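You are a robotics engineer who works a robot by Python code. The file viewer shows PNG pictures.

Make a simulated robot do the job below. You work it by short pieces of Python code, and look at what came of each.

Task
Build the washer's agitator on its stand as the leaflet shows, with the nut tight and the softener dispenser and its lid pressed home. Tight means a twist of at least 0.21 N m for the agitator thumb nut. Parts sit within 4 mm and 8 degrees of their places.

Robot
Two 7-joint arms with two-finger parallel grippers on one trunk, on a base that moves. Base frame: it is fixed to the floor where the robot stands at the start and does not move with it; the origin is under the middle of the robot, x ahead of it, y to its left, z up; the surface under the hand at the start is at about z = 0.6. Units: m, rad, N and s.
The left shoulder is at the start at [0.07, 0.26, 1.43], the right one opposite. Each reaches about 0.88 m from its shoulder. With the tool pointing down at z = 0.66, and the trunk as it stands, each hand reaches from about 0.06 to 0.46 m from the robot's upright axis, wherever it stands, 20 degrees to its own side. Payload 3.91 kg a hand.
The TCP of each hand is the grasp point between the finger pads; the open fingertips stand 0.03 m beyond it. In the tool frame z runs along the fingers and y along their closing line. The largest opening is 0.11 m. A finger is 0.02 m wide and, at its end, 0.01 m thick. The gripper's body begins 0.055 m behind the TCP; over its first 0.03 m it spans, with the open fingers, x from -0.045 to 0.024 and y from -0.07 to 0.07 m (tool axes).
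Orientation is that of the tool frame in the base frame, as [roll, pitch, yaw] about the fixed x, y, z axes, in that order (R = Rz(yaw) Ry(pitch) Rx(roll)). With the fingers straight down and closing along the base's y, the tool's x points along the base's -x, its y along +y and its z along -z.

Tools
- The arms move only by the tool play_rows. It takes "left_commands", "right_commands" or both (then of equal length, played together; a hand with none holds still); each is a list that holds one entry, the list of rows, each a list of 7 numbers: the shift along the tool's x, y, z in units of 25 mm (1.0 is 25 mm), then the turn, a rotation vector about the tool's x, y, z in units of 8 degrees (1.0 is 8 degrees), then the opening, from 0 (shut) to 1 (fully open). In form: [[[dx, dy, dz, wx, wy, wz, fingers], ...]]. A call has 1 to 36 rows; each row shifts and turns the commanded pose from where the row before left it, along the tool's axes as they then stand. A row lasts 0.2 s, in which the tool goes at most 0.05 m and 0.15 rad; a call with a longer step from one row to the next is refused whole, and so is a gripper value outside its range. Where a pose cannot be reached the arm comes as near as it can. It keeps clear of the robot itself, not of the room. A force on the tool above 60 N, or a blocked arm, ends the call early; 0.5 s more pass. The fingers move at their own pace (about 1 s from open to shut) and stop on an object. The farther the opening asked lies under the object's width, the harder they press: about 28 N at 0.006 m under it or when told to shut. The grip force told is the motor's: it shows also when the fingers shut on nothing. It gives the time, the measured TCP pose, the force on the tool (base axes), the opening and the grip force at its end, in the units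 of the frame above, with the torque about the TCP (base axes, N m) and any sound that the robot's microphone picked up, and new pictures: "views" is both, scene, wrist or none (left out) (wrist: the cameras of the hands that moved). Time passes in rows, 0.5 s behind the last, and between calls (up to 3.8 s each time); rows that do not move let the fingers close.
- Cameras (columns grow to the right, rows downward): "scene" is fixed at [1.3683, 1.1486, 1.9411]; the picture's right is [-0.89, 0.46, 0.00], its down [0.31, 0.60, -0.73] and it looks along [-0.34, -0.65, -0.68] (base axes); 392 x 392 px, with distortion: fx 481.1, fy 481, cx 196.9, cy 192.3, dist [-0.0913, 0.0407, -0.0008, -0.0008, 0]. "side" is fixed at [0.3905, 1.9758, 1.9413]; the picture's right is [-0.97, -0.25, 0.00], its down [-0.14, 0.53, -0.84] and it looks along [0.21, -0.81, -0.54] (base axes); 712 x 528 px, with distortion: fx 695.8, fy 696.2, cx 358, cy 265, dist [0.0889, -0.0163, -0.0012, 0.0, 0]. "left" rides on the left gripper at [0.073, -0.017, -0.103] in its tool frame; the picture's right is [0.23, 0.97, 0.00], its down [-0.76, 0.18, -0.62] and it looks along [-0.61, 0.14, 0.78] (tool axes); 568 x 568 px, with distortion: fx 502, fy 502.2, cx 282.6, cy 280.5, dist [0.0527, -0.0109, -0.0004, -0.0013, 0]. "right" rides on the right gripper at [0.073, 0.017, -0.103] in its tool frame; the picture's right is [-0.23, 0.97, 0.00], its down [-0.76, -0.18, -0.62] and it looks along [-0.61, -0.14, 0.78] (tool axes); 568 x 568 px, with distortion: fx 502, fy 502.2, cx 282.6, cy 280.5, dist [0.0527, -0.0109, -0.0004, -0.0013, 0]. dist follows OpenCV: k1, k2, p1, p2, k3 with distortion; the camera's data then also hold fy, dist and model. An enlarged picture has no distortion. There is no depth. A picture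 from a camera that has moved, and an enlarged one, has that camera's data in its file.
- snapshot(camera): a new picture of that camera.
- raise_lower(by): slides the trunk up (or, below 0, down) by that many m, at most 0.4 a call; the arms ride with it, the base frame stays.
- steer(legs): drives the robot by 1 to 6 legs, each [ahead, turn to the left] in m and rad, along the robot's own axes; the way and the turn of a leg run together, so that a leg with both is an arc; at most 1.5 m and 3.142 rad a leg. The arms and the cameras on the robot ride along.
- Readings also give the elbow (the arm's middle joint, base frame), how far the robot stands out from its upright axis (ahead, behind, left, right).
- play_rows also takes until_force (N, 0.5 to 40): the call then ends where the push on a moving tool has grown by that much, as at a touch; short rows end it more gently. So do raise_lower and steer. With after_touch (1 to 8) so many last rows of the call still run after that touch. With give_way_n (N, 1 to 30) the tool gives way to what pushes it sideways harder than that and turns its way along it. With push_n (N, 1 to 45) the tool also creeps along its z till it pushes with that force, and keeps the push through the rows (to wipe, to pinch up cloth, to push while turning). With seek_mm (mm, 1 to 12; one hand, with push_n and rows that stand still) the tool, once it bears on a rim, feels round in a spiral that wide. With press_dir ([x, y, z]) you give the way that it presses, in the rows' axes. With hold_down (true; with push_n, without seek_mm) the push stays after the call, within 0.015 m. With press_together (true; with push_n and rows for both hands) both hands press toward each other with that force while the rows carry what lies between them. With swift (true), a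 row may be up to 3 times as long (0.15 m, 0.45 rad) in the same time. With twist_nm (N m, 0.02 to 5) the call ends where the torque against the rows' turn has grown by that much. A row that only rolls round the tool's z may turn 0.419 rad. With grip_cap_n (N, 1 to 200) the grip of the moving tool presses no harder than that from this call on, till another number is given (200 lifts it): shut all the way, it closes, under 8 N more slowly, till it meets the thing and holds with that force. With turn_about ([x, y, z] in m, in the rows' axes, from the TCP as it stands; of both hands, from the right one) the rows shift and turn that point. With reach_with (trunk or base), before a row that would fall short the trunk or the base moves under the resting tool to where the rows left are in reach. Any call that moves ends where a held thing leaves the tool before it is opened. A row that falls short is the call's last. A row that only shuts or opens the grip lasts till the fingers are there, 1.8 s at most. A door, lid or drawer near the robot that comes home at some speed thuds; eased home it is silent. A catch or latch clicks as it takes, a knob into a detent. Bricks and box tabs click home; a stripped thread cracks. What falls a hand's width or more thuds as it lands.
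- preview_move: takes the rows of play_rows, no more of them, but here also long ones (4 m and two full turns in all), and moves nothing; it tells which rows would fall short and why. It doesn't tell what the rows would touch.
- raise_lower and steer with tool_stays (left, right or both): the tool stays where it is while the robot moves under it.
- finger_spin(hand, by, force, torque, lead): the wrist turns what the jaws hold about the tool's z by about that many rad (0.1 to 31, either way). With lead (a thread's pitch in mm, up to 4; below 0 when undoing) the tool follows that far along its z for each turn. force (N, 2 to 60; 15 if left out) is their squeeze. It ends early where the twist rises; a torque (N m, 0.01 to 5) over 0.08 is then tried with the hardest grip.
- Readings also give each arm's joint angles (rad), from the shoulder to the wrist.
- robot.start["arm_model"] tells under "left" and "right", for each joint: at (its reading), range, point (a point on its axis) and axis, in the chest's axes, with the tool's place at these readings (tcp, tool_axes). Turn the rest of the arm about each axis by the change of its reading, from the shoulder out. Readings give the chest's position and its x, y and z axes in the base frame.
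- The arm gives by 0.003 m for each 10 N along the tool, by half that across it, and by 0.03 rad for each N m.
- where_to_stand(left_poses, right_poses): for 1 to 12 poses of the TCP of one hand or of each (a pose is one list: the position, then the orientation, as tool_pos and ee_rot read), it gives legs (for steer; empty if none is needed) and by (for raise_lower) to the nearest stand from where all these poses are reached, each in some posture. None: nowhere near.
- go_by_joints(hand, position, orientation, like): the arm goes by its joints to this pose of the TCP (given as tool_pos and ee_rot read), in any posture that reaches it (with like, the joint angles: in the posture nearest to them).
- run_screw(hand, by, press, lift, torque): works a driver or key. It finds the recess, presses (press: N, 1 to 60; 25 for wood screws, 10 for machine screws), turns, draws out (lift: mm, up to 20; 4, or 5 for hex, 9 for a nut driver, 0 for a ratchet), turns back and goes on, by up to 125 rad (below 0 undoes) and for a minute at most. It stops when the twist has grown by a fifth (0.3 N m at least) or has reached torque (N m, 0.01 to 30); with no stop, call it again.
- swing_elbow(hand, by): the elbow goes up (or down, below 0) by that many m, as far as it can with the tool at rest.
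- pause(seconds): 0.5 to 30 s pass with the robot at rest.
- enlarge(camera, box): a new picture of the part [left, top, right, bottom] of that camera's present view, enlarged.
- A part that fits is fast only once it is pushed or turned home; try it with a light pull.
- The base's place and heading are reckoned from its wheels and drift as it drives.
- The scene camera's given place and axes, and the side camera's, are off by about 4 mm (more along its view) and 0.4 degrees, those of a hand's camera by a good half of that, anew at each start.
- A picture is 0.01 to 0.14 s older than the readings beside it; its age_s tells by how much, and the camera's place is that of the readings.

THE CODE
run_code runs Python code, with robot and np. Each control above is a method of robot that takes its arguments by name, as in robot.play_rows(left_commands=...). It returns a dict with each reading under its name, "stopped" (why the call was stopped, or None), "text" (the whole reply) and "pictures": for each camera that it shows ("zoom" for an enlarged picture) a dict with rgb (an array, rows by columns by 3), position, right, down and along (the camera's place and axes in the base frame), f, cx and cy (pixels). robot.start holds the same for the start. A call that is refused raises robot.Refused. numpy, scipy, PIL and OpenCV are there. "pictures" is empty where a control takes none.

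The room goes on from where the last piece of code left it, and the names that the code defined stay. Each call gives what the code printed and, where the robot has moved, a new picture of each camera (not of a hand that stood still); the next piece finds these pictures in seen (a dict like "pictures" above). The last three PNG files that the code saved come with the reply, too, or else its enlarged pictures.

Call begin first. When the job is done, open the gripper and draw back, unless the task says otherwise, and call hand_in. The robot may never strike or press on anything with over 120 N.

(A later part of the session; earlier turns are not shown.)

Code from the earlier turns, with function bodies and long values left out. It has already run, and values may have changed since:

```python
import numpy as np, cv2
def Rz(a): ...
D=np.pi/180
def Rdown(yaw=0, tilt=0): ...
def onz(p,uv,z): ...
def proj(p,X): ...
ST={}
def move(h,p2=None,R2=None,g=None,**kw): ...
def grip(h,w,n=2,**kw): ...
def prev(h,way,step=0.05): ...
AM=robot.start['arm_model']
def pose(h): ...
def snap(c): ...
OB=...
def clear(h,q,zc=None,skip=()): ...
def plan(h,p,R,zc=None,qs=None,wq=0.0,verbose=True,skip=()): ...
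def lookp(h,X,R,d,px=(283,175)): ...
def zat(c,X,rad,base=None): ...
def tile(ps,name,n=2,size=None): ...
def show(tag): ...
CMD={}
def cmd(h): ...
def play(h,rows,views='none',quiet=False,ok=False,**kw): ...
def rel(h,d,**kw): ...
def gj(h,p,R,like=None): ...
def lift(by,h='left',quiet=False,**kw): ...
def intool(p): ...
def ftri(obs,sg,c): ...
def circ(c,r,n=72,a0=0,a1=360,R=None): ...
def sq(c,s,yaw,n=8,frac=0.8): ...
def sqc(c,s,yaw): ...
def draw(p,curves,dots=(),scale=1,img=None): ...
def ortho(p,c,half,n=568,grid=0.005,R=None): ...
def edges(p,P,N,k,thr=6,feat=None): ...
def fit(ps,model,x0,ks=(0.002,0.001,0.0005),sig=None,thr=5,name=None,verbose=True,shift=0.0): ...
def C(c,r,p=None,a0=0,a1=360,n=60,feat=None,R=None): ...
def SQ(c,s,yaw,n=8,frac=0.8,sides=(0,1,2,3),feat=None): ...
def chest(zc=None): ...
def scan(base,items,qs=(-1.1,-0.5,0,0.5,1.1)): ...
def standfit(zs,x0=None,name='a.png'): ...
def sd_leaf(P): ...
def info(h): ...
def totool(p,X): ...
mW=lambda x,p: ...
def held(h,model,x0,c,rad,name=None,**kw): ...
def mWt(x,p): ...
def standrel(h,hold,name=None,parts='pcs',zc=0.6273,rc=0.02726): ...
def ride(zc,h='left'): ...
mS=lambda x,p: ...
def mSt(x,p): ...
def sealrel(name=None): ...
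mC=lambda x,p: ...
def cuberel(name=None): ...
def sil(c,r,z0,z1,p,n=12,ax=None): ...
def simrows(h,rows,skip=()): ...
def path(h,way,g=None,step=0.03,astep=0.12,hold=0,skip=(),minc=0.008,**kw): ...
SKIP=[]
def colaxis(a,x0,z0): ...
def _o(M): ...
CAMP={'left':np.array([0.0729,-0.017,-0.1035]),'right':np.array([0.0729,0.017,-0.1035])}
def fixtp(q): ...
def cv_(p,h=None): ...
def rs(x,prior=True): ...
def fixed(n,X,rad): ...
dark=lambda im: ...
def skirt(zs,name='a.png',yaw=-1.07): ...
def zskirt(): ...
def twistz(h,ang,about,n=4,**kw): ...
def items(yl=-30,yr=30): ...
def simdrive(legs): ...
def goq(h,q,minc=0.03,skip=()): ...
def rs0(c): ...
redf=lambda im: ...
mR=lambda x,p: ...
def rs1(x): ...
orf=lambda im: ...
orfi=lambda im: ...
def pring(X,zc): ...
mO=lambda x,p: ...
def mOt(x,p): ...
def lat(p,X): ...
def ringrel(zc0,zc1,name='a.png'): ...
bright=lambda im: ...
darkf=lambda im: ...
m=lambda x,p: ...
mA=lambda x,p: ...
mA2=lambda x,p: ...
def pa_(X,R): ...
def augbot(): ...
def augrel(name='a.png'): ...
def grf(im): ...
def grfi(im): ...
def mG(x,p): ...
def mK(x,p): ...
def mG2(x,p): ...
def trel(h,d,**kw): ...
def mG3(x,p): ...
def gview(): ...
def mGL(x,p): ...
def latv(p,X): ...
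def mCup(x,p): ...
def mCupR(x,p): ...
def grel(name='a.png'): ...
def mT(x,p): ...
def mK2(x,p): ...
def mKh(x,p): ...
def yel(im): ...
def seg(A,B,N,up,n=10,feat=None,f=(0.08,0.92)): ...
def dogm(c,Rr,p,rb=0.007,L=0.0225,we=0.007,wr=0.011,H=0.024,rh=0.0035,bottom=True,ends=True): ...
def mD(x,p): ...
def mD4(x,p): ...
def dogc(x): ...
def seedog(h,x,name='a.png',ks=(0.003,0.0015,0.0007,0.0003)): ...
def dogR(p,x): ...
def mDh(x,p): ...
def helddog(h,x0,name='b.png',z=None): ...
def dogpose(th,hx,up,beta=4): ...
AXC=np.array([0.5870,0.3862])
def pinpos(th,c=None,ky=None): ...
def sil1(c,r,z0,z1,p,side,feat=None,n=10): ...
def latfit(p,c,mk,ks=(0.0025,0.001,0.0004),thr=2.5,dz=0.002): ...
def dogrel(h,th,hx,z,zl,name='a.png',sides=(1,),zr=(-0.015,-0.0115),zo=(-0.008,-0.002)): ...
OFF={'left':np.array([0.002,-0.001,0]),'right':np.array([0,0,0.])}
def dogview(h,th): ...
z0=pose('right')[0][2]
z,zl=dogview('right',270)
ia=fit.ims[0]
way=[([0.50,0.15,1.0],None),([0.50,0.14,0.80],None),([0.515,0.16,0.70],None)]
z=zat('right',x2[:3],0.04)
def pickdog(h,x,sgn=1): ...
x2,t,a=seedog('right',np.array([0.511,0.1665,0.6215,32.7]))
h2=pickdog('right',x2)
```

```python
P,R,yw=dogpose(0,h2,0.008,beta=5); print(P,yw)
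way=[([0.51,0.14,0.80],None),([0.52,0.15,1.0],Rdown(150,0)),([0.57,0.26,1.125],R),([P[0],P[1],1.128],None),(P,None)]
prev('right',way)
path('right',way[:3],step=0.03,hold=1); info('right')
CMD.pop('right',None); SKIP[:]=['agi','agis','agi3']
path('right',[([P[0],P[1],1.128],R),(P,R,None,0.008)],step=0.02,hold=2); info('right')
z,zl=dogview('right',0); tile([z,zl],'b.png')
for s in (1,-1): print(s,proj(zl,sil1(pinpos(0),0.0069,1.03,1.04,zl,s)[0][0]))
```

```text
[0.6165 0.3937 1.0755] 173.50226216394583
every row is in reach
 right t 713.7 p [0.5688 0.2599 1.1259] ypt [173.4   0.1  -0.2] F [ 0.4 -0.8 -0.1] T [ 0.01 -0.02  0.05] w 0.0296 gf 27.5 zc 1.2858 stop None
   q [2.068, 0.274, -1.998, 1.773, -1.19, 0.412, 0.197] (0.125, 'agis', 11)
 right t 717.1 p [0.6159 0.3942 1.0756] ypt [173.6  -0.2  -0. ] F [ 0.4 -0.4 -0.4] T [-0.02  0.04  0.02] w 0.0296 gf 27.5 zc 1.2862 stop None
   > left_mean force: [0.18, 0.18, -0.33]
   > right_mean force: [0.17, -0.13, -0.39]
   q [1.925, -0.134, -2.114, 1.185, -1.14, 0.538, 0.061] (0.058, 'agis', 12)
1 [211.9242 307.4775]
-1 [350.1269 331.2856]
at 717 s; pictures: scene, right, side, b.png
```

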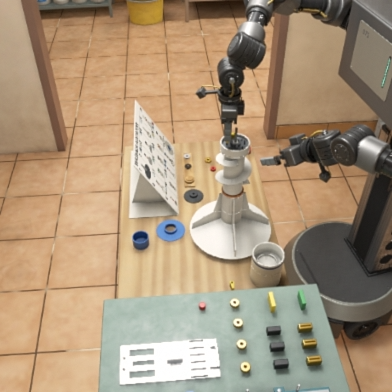

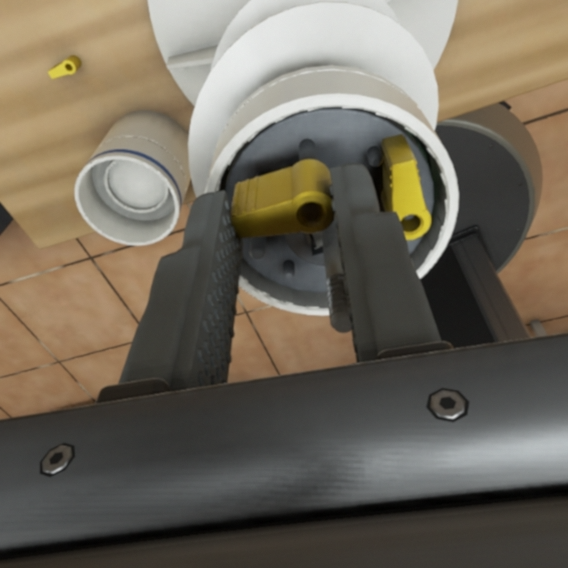

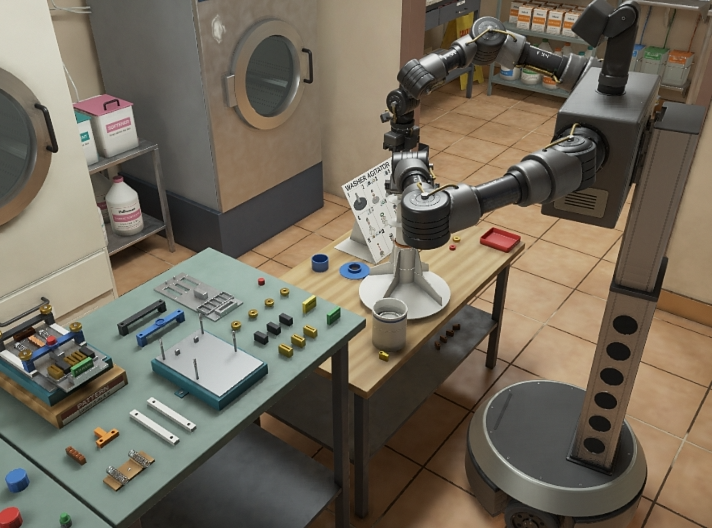

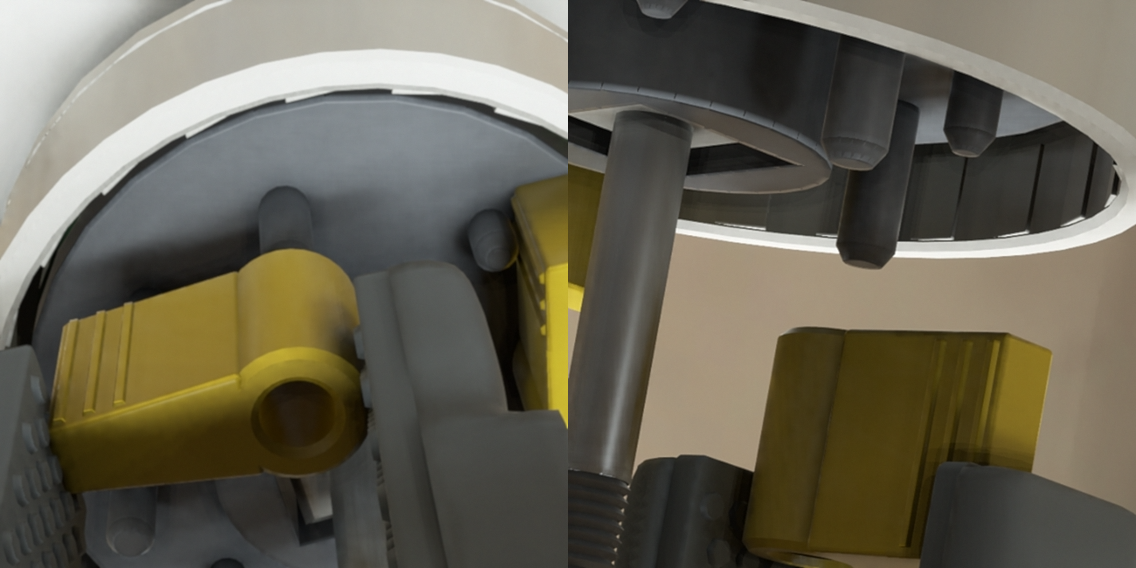

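```python
def dogrel(h,th,hx,z,zl,name='a.png',sides=(1,),zr=(-0.0155,-0.013),zo=(-0.008,-0.002),arc=(-50,50),pf=None):
    pn=pinpos(th)
    pr,i1=latfit(z,pn,lambda c:[sil1(c,0.003,c[2]+zr[0],c[2]+zr[1],z,s,feat=pf) for s in(1,-1)],dz=1e-5)
    db=z['tp']+z['tR']@[hx[0],hx[1],hx[2]+0.022]
    pl,i2=latfit(zl,pn+OFF[zl['hand']],lambda c:[sil1(c,0.003,c[2]+zo[0],c[2]+zo[1],zl,s) for s in(1,-1)]+[C(c,0.002,zl,120,240,n=6)])
    dl,i3=latfit(zl,db+(pl-pn),lambda c:[sil1(c,0.0069,c[2]+0.0015,c[2]+0.011,zl,s,feat=yel) for s in sides]+[C(c+[0,0,0.0005],0.0069,zl,*arc,n=12,feat=yel)])
    a,b=latv(z,pn),latv(zl,pn)
    d=np.linalg.solve(np.array([a[:2],b[:2]]),[a@(pr-db),b@(pl-dl)])
    tile([i1,draw(z,[circ(db,0.0069,24),circ(db+[0,0,0.0213],0.0069,24)]),i2,i3],name)
    print('lat',round(a@(pr-db),4),round(b@(pl-dl),4),'-> move',d,'gap',round(dl[2]-pl[2],4),'own gap',round(db[2]-pn[2],4),'cond',round(abs(np.cross(a,b)[2]),2)); return d,dl[2]-pl[2]
d,gap=dogrel('right',0,h2,z,zl,sides=(1,),arc=(20,70),name='b.png')
rel('right',[d[0]*0.7,d[1]*0.7,-(gap-0.0028)],step=0.003,hold=2,until_force=4)
z,zl=dogview('right',0)
d,gap=dogrel('right',0,h2,z,zl,sides=(1,),arc=(20,70))
```

```text
lat 0.0004 0.0001 -> move [ 0.0006 -0.0006] gap 0.0084 own gap 0.0068 cond 0.59
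 right t 718.1 p [0.6164 0.393  1.0699] ypt [173.6  -0.2  -0. ] F [ 1.1  0.  -0.1] T [-0.01  0.01  0.01] w 0.0296 gf 27.0 zc 1.2862 stop None
   > left_mean force: [-0.44, -0.12, 0.04]
   > right_mean force: [0.01, -0.38, 0.32]
lat -0.0001 0.0001 -> move [0.0001 0.    ] gap 0.0022 own gap 0.0012 cond 0.6
at 718 s; pictures: scene, right, side, b.png, a.png
```

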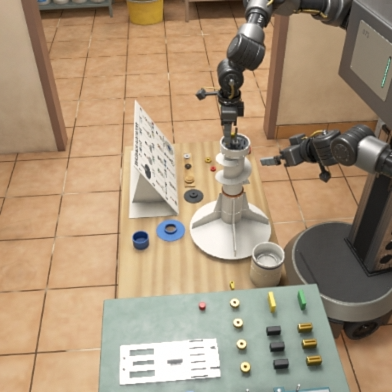

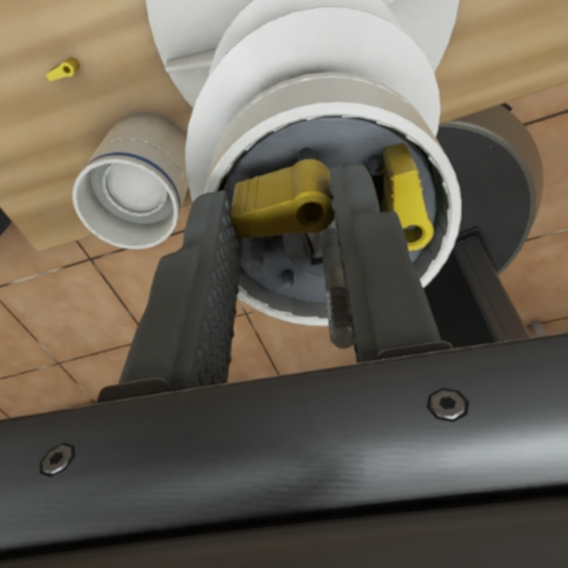

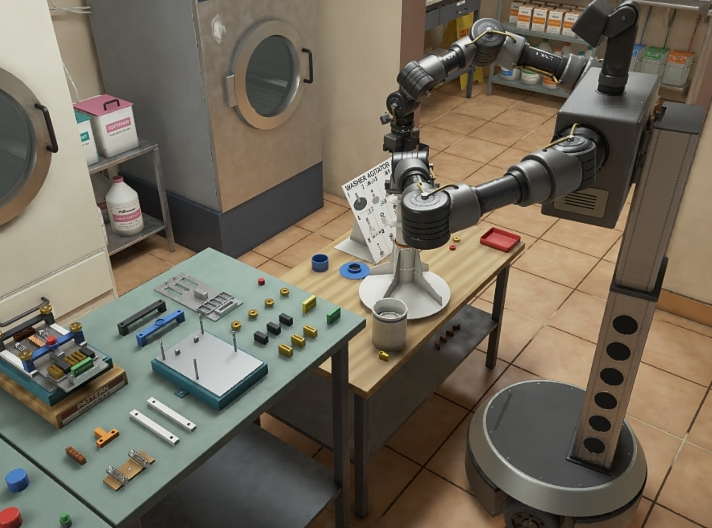

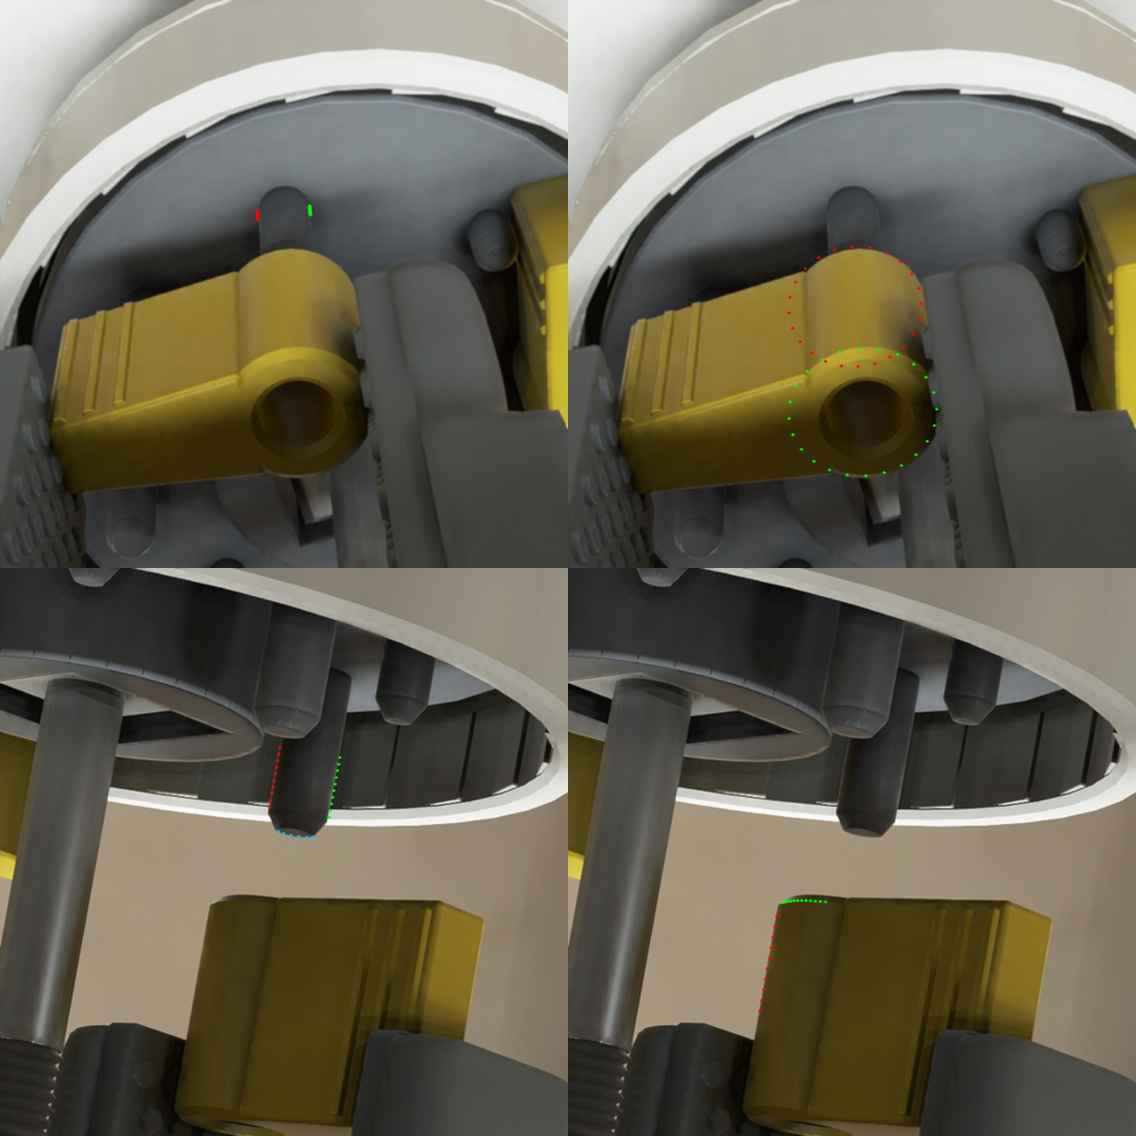

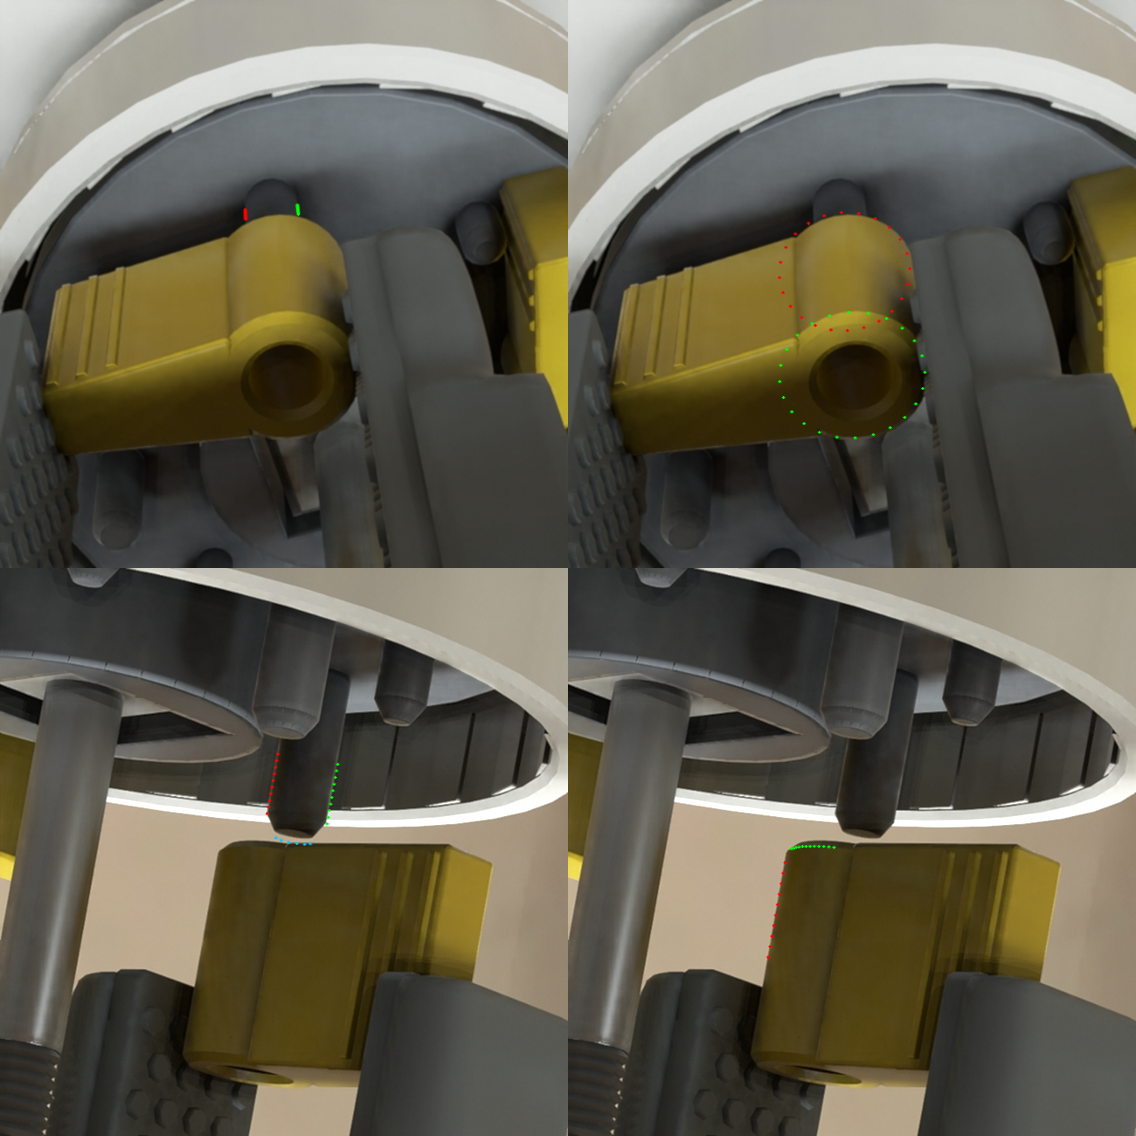

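```python
def setdog(h,th,gap):
    z0=pose(h)[0][2]
    r=rel(h,[0,0,-(gap+0.0195)],step=0.002,hold=2,until_force=4)
    went=z0-pose(h)[0][2]; print('went',went,'expected',gap+0.0158)
    if went<gap+0.0128:
        z,zl=dogview(h,th); tile([z,zl],'a.png'); return None
    grip(h,0.036,3,quiet=True)
    rel(h,[0,0,0.022],step=0.006,hold=2,quiet=True)
    z=zat(h,[*AXC,1.02],0.05)
    return fit([z],mD4,[*pinpos(th)[:2],1.029,th+85],ks=(0.002,0.001,0.0004),thr=3,sig=[1,1,0.002,100],name='a.png')
xb=setdog('right',0,gap)
```

```text
right t 720.8 p [0.6164 0.3938 1.0529] ypt [173.6  -0.2  -0. ] F [-0.1 -0.3  0.9] T [-0.    0.01  0.01] w 0.0296 gf 26.8 zc 1.2861 stop stopped in row 11 (right hand): the force on the tool changed by as much as was asked; the commanded pose now lies on the row's line, as far along as the tool got
   > stopped in row 11 (right hand): the force on the tool changed by as much as was asked; the commanded pose now lies on the row's line, as far along as the tool got
went 0.017000000000000126 expected 0.01798283619435167
fit [0.61547, 0.38622, 1.02991, 83.65746] n 86 med 0.081 mm inl 1.00
at 723 s; pictures: scene, right, side, a.png
```

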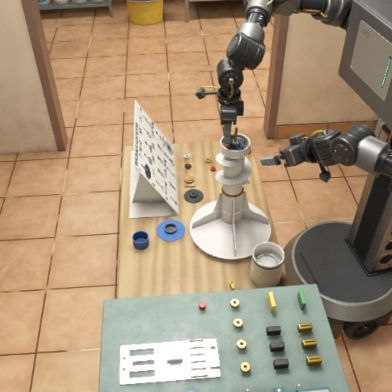

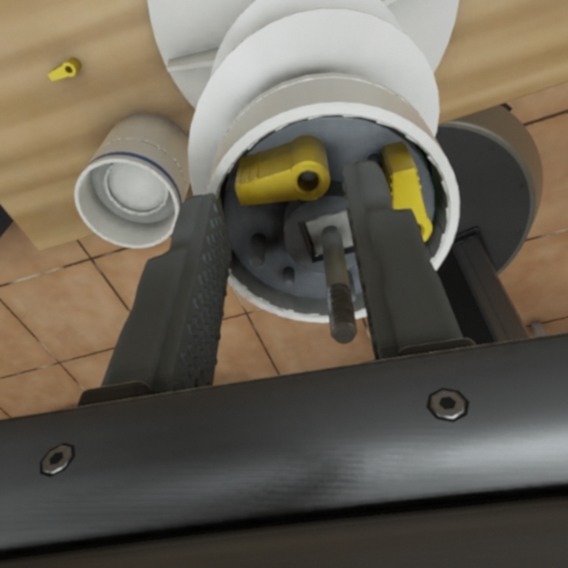

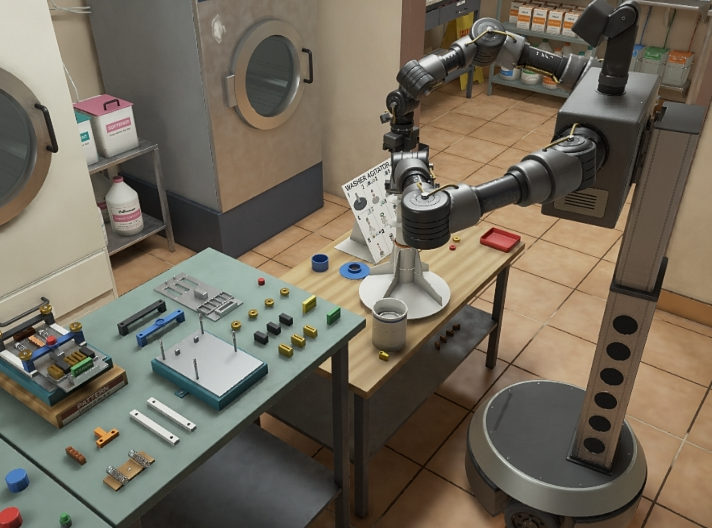

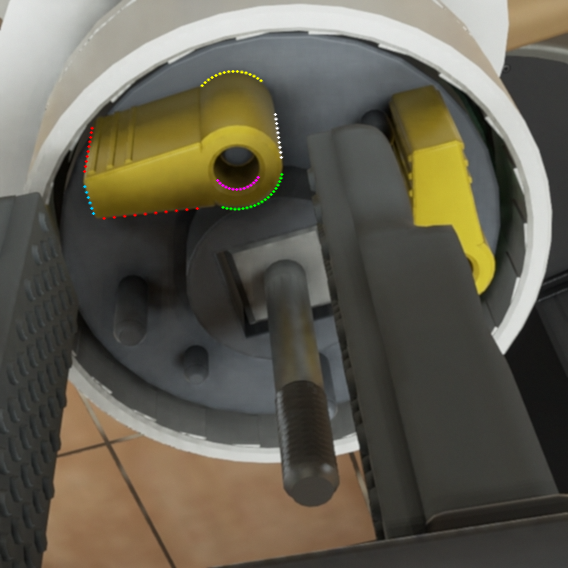

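```python
rel('right',[0.004,0,0.045],step=0.015,quiet=True)
RWr=Rdown(35,50); PWr=lookp('right',[*AXC,1.03],RWr,0.27,px=(283,150)); print(PWr, PWr+RWr@CAMP['right'])
b=plan('right',PWr,RWr,wq=0.03)
for yw in(-95.7,-5.7,-185.7): plan('left',[0.575,0.40,1.06],Rdown(yw,0))
SKIP[:]=[]
for X,yw in(((0.6156,0.641,0.643),-180),((0.6156,0.641,0.643),0),((0.47,0.69,0.643),-90),((0.47,0.69,0.643),-180),((0.47,0.69,0.643),0)): plan('left',X,Rdown(yw,0))
info('left');info('right')
s=zat('side',[0.47,0.69,0.61],0.06); s2=zat('scene',[0.6156,0.64,0.61],0.06)
tile([ortho(s,[0.47,0.69,0.6215],0.04),ortho(s2,[0.6156,0.64,0.6215],0.04)],'a.png')
```

```text
[0.4748 0.317  1.0961] [0.3618 0.2586 1.1067]
no solution None
plan left zc None cost 0.42 [ 1.97 -0.08 -2.15  1.44 -1.01  0.47  1.26] (0.043, 'agis', 12)
plan left zc None cost 0.88 [ 1.97 -0.09 -2.16  1.44 -1.    0.47  2.84] (0.042, 'agis', 12)
plan left zc None cost 0.69 [ 1.83 -0.03 -1.89  1.36 -1.3   0.32 -0.45] (0.042, 'agis', 13)
no solution None
no solution None
plan left zc None cost 1.35 [ 0.29  0.14  0.04  1.03 -0.48 -1.31 -1.37] (-0.021, 'disp', 12)
plan left zc None cost 1.56 [ 0.88  0.47 -1.64  0.92 -0.88 -0.25 -1.37] (-0.026, 'disp', 15)
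plan left zc None cost 1.45 [ 0.28  0.1   0.08  1.06 -0.3  -1.34  0.01] (-0.026, 'disp', 11)
   q [1.396, 1.044, -1.452, 2.217, -0.686, -0.01, 1.466] (0.205, 'agi', 12)
   q [1.993, -0.143, -2.103, 1.143, -1.192, 0.618, 0.01] (0.101, 'agis', 12)
at 724 s; pictures: scene, right, side, a.png
```

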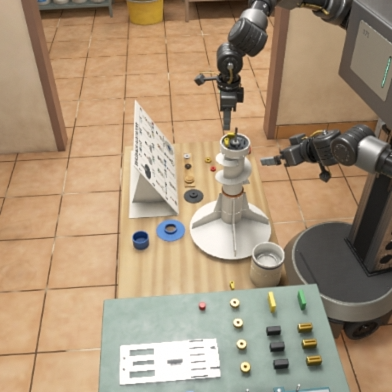

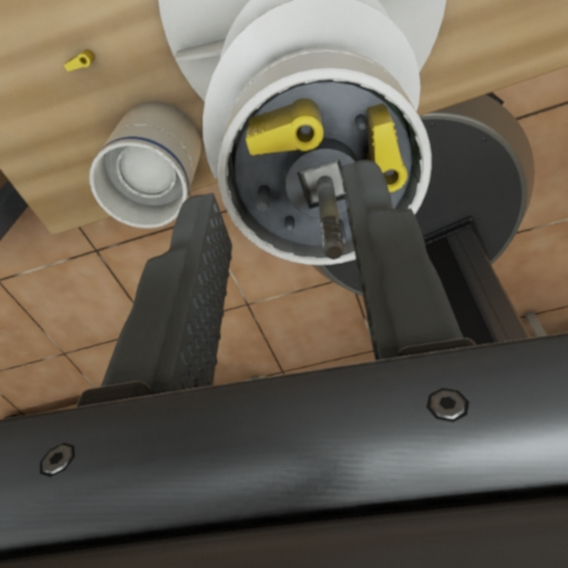

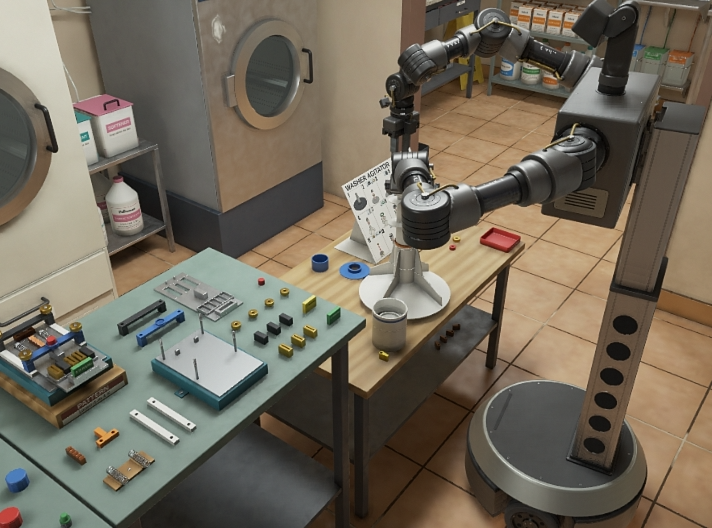

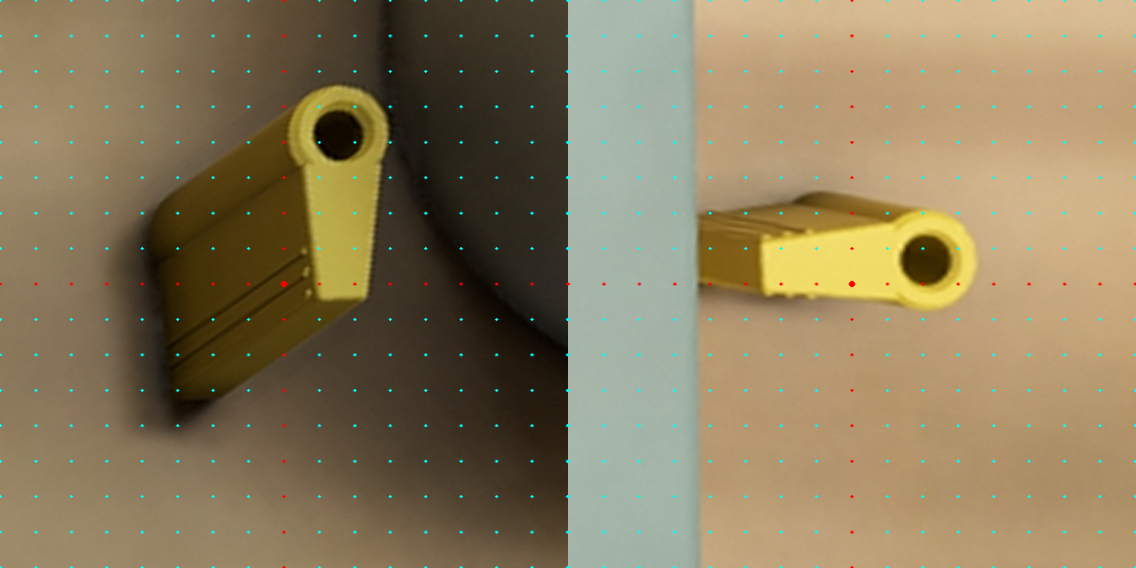

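```python
print(AM['left']['range'])
for yw in(45,55,65,80,110,130):
    for tl in(40,50):
        RWr=Rdown(yw,tl); PWr=lookp('right',[*AXC,1.03],RWr,0.28,px=(283,140))
        print(yw,tl,np.round(PWr,3),np.round(PWr+RWr@CAMP['right'],3),end=' '); plan('right',PWr,RWr,wq=0.0,qs=(-1.3,-0.8,-0.3,0.3))
for zc in(1.22,1.15,1.08):
    plan('left',(0.6156,0.641,0.643),Rdown(-180,0),zc)
    plan('left',(0.48,0.69,0.643),Rdown(91,-8),zc)
```

```text
[[-1.15192, 2.96706], [-0.40143, 2.56563], [-2.56563, 2.56563], [0.03491, 2.51327], [-1.46608, 1.46608], [-2.00713, 2.00713], [-3.00197, 3.00197]]
45 40 [0.493 0.303 1.127] [0.395 0.229 1.159] plan right zc None cost 1.80 [ 2.36  0.13 -2.41  2.43 -0.43 -0.57  2.93] (0.174, 'agis', 12)
45 50 [0.483 0.293 1.104] [0.382 0.216 1.114] no solution None
55 40 [0.509 0.288 1.127] [0.425 0.198 1.159] plan right zc None cost 0.75 [ 2.03  0.52 -1.97  2.39 -0.81 -0.44  2.55] (0.174, 'agis', 12)
55 50 [0.501 0.276 1.104] [0.414 0.183 1.114] plan right zc None cost 0.99 [ 1.92  0.62 -2.09  2.48 -0.55 -0.74  2.3 ] (0.17, 'agi', 13)
65 40 [0.527 0.276 1.127] [0.46  0.173 1.159] plan right zc None cost 0.43 [ 2.03  0.64 -2.04  2.3  -0.64 -0.27  2.19] (0.174, 'agis', 12)
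65 50 [0.521 0.263 1.104] [0.452 0.156 1.114] plan right zc None cost 0.52 [ 1.75  0.82 -1.86  2.37 -0.58 -0.45  1.94] (0.17, 'agi', 13)
80 40 [0.558 0.265 1.127] [0.52  0.147 1.159] plan right zc None cost 0.23 [ 1.8   0.76 -1.74  2.1  -0.79  0.03  1.75] (0.174, 'agis', 12)
80 50 [0.555 0.25  1.104] [0.517 0.129 1.114] plan right zc None cost 0.23 [ 1.47  0.9  -1.46  2.14 -0.75 -0.04  1.55] (0.17, 'agi', 13)
110 40 [0.623 0.266 1.127] [0.648 0.146 1.159] plan right zc None cost 0.15 [ 1.82  0.59 -1.84  1.56 -0.84  0.65  1.04] (0.174, 'agis', 12)
110 50 [0.628 0.252 1.104] [0.655 0.128 1.114] plan right zc None cost 0.13 [ 1.88  0.62 -2.2   1.56 -0.3   0.78  1.19] (0.17, 'agi', 13)
130 40 [0.661 0.286 1.127] [0.727 0.181 1.159] plan right zc None cost 0.21 [ 1.88  0.27 -2.16  1.08 -0.82  1.14  0.61] (0.174, 'agis', 12)
130 50 [0.671 0.274 1.104] [0.739 0.167 1.114] plan right zc None cost 0.21 [ 1.77  0.28 -2.16  0.93 -0.8   1.31  0.52] (0.169, 'agi', 13)
plan left zc 1.22 cost 0.46 [ 0.76 -0.08  0.07  0.47  0.3  -1.21  2.69] (0.022, 'disp', 12)
plan left zc 1.22 cost 0.65 [ 0.3  -0.04  0.31  1.27 -0.   -1.61  1.13] (0.006, 'disp', 13)
plan left zc 1.15 cost 0.37 [ 0.81  0.12 -0.17  0.64 -0.99 -1.33 -2.31] (0.022, 'disp', 12)
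plan left zc 1.15 cost 1.08 [ 0.3  -0.04  0.29  1.5  -0.   -1.84  1.15] (0.006, 'disp', 13)
plan left zc 1.08 cost 0.29 [ 1.47  0.25 -2.18  0.97 -0.98  0.26 -0.91] (0.022, 'disp', 14)
no solution 1.08
at 724 s; pictures: none, as the robot has not moved
```

```python
RWr=Rdown(62,45); PWr=lookp('right',[*AXC,1.03],RWr,0.28,px=(283,140)); print(PWr)
way=[([0.58,0.27,1.135],Rdown(120,0)),(PWr,RWr)]
prev('right',way)
path('right',way,step=0.025,skip=('agis',),g=0.08/0.11); info('right')
for zc in(1.16,1.12):
    print(clear('right',ST['right_joint angles'],zc),clear('left',ST['left_joint angles'],zc))
    plan('left',(0.6156,0.641,0.643),Rdown(-180,0),zc,qs=(-1.3,-1.0,-0.65),wq=0.05)
    plan('left',(0.6156,0.641,0.80),Rdown(-180,0),zc,qs=(-1.3,-1.0,-0.65),wq=0.05)
```

```text
[0.5181 0.2725 1.1157]
every row is in reach
 right t 728.6 p [0.5172 0.2717 1.1127] ypt [62.  45.   0.2] F [ 0.6 -0.1  0.5] T [-0.01 -0.03  0.  ] w 0.0797 gf 0.0 zc 1.2837 stop None
   q [1.744, 0.731, -1.702, 2.381, -0.853, -0.431, 2.194] (0.173, 'agi', 13)
(0.095, 'agi', 12) (0.157, 'agi', 12)
plan left zc 1.16 cost 1.39 [ 0.88  0.14 -0.36  0.51 -1.03 -1.14 -2.2 ] (0.022, 'disp', 14)
plan left zc 1.16 cost 1.05 [ 1.5   0.34 -1.82  1.05 -1.3   0.08 -1.02] (0.09, 'green', 10)
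(0.087, 'agi', 12) (0.14, 'green', 18)
plan left zc 1.12 cost 1.46 [ 1.1   0.21 -1.07  0.52 -1.32 -0.55 -1.62] (0.022, 'disp', 12)
plan left zc 1.12 cost 1.03 [ 1.6   0.35 -1.9   1.13 -1.3   0.16 -0.95] (0.09, 'green', 10)
at 729 s; pictures: scene, right, side
```

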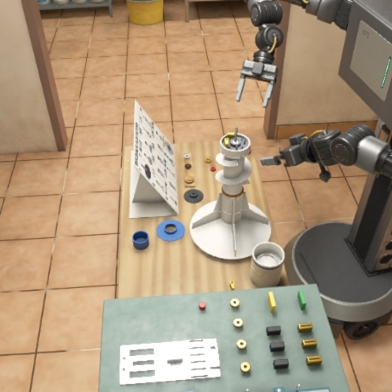

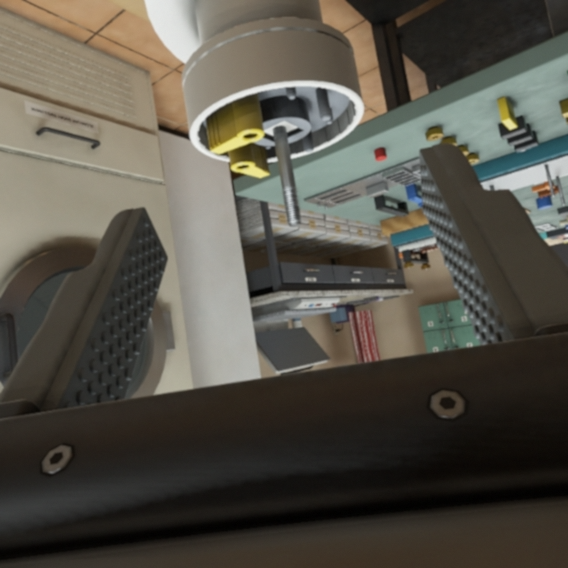

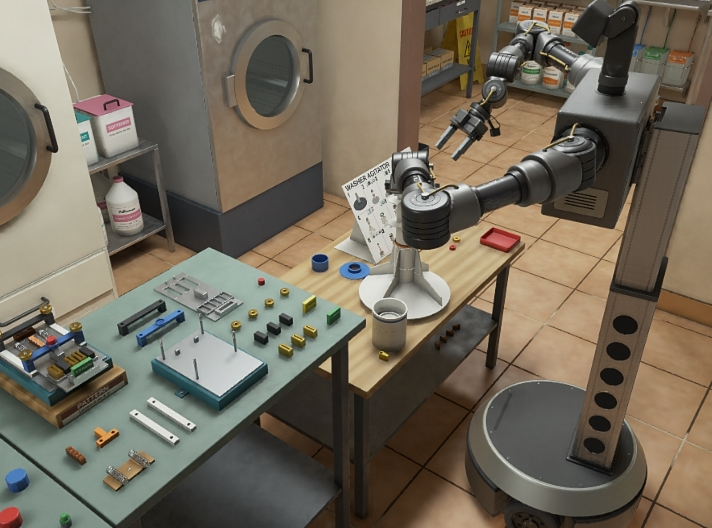

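```python
CMD.pop('left',None)
way=[([0.53,0.58,1.05],Rdown(-100,15)),([0.60,0.62,1.0],Rdown(-178,0))]
prev('left',way)
path('left',way,step=0.025,g=0.042/0.11); info('left')
for zc in(1.2,1.15,1.08): print(clear('right',ST['right_joint angles'],zc),clear('left',ST['left_joint angles'],zc))
```

```text
every row is in reach
 left t 733.1 p [0.601  0.6203 0.9991] ypt [-178.3    0.2   -0.2] F [-0.2 -0.2  0.3] T [-0.07 -0.02 -0.01] w 0.0415 gf 0.0 zc 1.2917 stop None
   q [1.787, 0.323, -2.161, 1.344, -1.11, 0.314, -0.681] (0.114, 'agi', 14)
(0.11, 'agi', 12) (0.102, 'agi', 14)
(0.088, 'agi', 12) (0.102, 'agi', 14)
(0.085, 'agi', 12) (0.101, 'agi', 7)
at 733 s; pictures: scene, left, side
```

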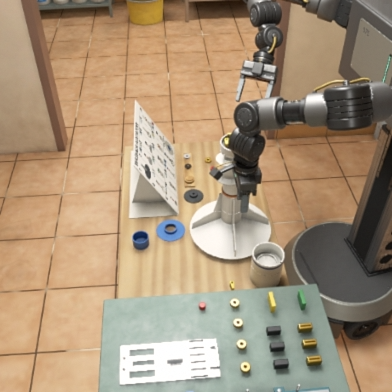

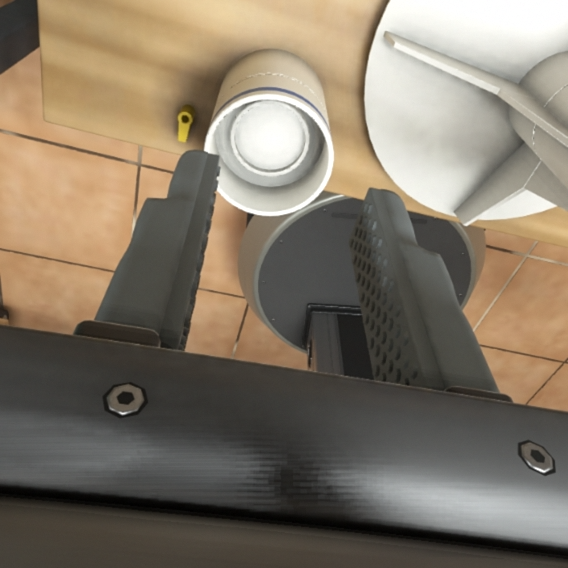

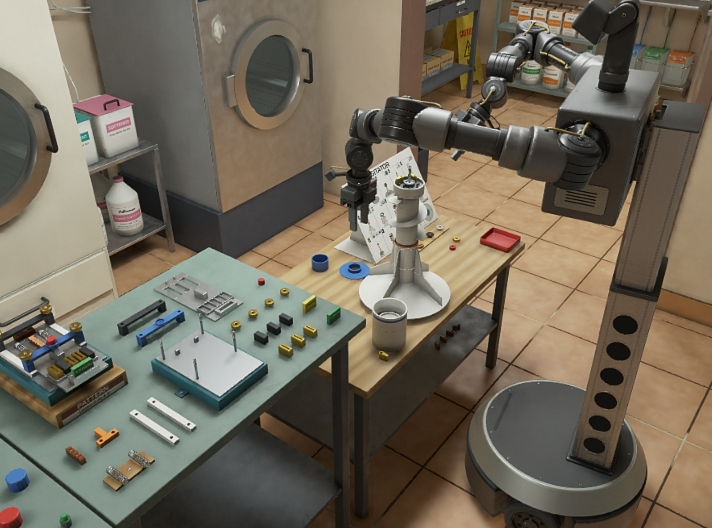

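```python
LV=[zat('left',[0.49,0.635,0.68],0.09)]
lift(-0.205,'left',until_force=10); info('left'); info('right')
LV.append(zat('left',[0.49,0.635,0.68],0.09))
tile(LV,'a.png')
prev('left',[([0.6156,0.641,0.70],Rdown(-178,0)),([0.6156,0.641,0.643],None)])
```

```text
left t 746.4 p [0.6003 0.6201 0.795 ] ypt [-178.     0.2   -0.1] F [ 0.9 -1.1  0.3] T [-0.02 -0.04  0.  ] w 0.0415 gf 0.0 zc 1.0893 stop None
   q [1.784, 0.321, -2.159, 1.34, -1.108, 0.312, -0.681] (0.1, 'agi', 14)
   q [1.714, 0.731, -1.703, 2.372, -0.841, -0.45, 2.162] (0.086, 'agi', 12)
every row is in reach
at 746 s; pictures: scene, right, left, side, a.png
```

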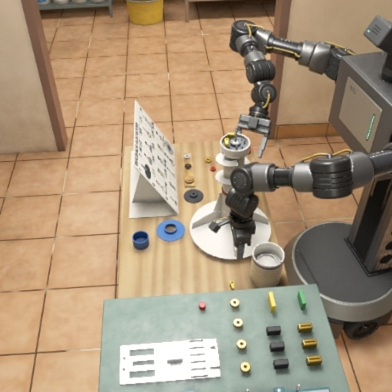

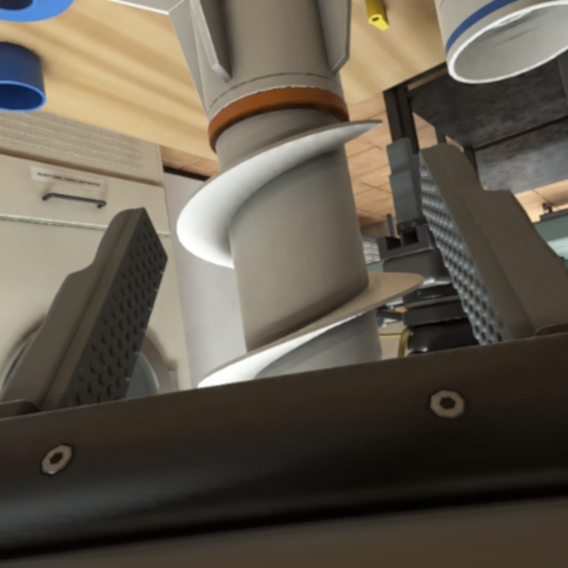

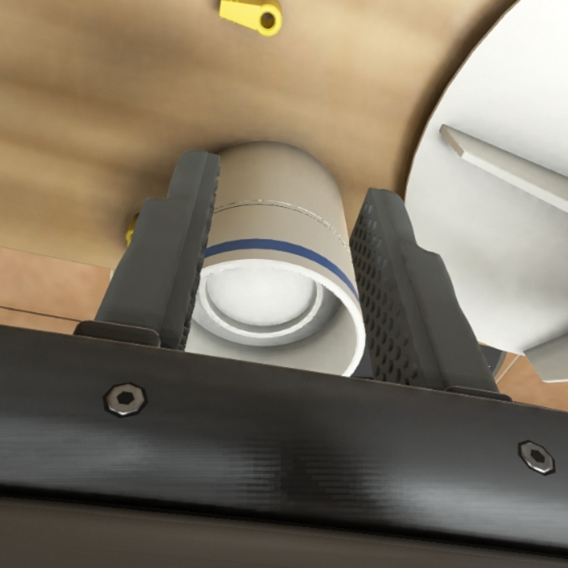

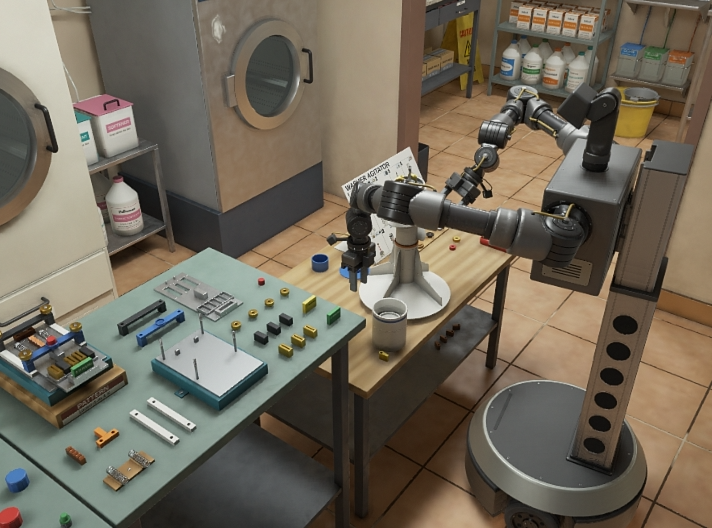

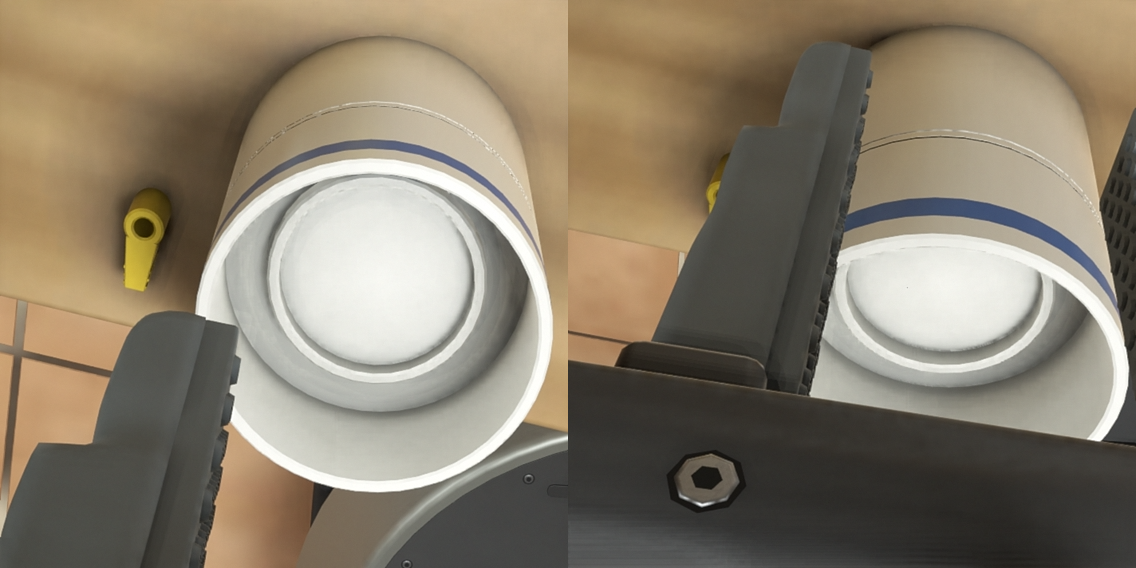

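```python
def mP(x,p):
    c=[x[0],x[1],x[2]]
    if p is LV[0]: return [C(c,x[3],p,-170,110,feat=darkf),C([x[0],x[1],0.601],x[3],p,-50,50)]
    return [C(c,x[3],p,-100,30,feat=darkf),C([x[0],x[1],0.601],x[3],p,-50,20)]
print(onz(LV[0],(375,325),0.72),onz(LV[0],(552,320),0.72),onz(LV[0],(143,226),0.6215),onz(LV[0],(135,290),0.6215))
xp=fit(LV,mP,[0.497,0.612,0.72,0.052],ks=(0.005,0.002,0.001),name='a.png',shift=0.001)
x3=fit(LV[:1],mD4,[*onz(LV[0],(143,226),0.6215),181],ks=(0.002,0.001,0.0005),thr=3,sig=[1,1,0.0003,100],name='b.png')
l=snap('left'); print(onz(l,(268,21),0.6215),onz(l,(221,10),0.6215))
```

```text
[0.5009 0.6071 0.72  ] [0.5157 0.5577 0.72  ] [0.4715 0.686  0.6215] [0.4473 0.6855 0.6215]
fit [0.49675, 0.60613, 0.71666, 0.053] n 233 med 0.255 mm inl 0.55 shifts [[-0.3, 0.1], [0.3, -0.1]]
fit [0.47067, 0.6864, 0.62154, 181.55054] n 86 med 0.181 mm inl 0.77
[0.6158 0.6329 0.6215] [0.6145 0.656  0.6215]
at 746 s; pictures: a.png, b.png
```

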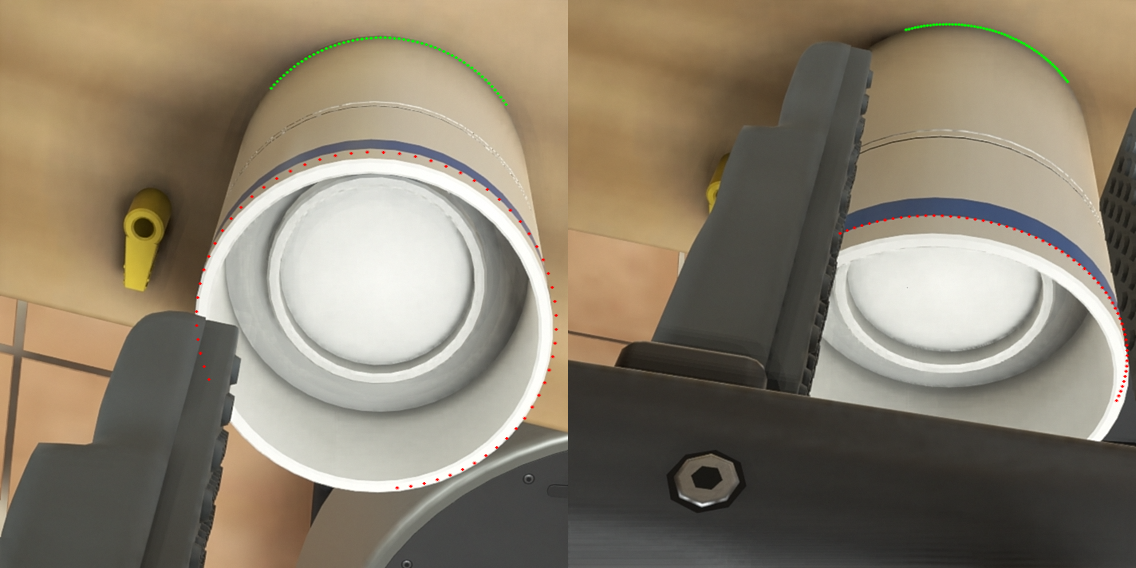

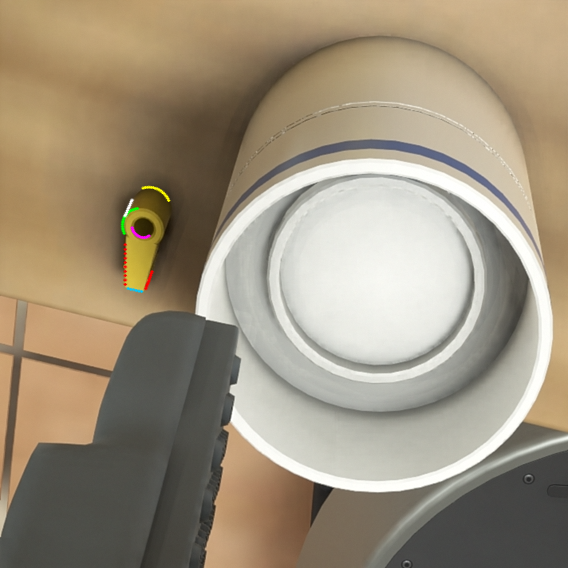

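```python
def mP(x,p):
    c=[x[0],x[1],x[2]]
    if p is LV[0]: return [C(c,x[3],p,-170,60,feat=darkf),C([x[0],x[1],0.601],x[3],p,-50,50)]
    return [C(c,x[3],p,-90,20,feat=darkf),C([x[0],x[1],0.601],x[3],p,-50,20)]
xp=fit(LV,mP,[0.4975,0.6065,0.722,0.0515],ks=(0.002,0.001,0.0005),name='c.png',shift=0.001)
OB['disp']=('c',[xp[0],xp[1]],0.053,0.6,float(xp[2]))
x4=np.array([0.6158,0.6329,0.6215,93.2])
path('left',[([0.6153,0.641,0.70],Rdown(183.2,0))],hold=1,step=0.02); info('left')
x4,t,a=seedog('left',x4)
h4=pickdog('left',x4)
```

```text
fit [0.49819, 0.6065, 0.72395, 0.05178] n 239 med 0.046 mm inl 0.88 shifts [[0.2, 0.5], [-0.2, -0.5]]
 left t 748.4 p [0.6162 0.6411 0.6981] ypt [-177.1   -0.1   -0.1] F [-0.2 -0.3  0. ] T [0.02 0.01 0.03] w 0.0415 gf 0.0 zc 1.0784 stop None
   q [1.602, 0.284, -2.197, 1.121, -1.012, 0.281, -0.787] (0.044, 'disp', 14)
fit [0.6172, 0.63307, 0.62168, 91.96802] n 82 med 0.028 mm inl 0.96
dog centre in tool [-0.0012 -0.0005  0.0758] rel yaw -90.9
fit [0.61631, 0.63359, 0.62215, 91.32527] n 82 med 0.065 mm inl 0.90
dog centre in tool [-0.0017 -0.0011  0.037 ] rel yaw -91.1
fit [0.61571, 0.63403, 0.62143, 91.75688] n 82 med 0.055 mm inl 0.94
dog centre in tool [-0.0014 -0.0002  0.0226] rel yaw -89.7
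 left t 753.3 p [0.6158 0.642  0.6437] ypt [-179.1   -0.1    0.3] F [0.7 0.2 0.1] T [ 0.    0.   -0.02] w 0.0295 gf 27.4 zc 1.0814 stop None
   > left_mean force: [-0.06, 0.03, 0.22]
   > right_mean force: [-0.07, -0.16, -0.03]
fit [-0.00111, 0.00855, 0.02269, -89.62932, 0.00441, 0.00526] n 66 med 0.058 mm inl 1.00
at 755 s; pictures: scene, left, side, c.png, a.png, b.png
```

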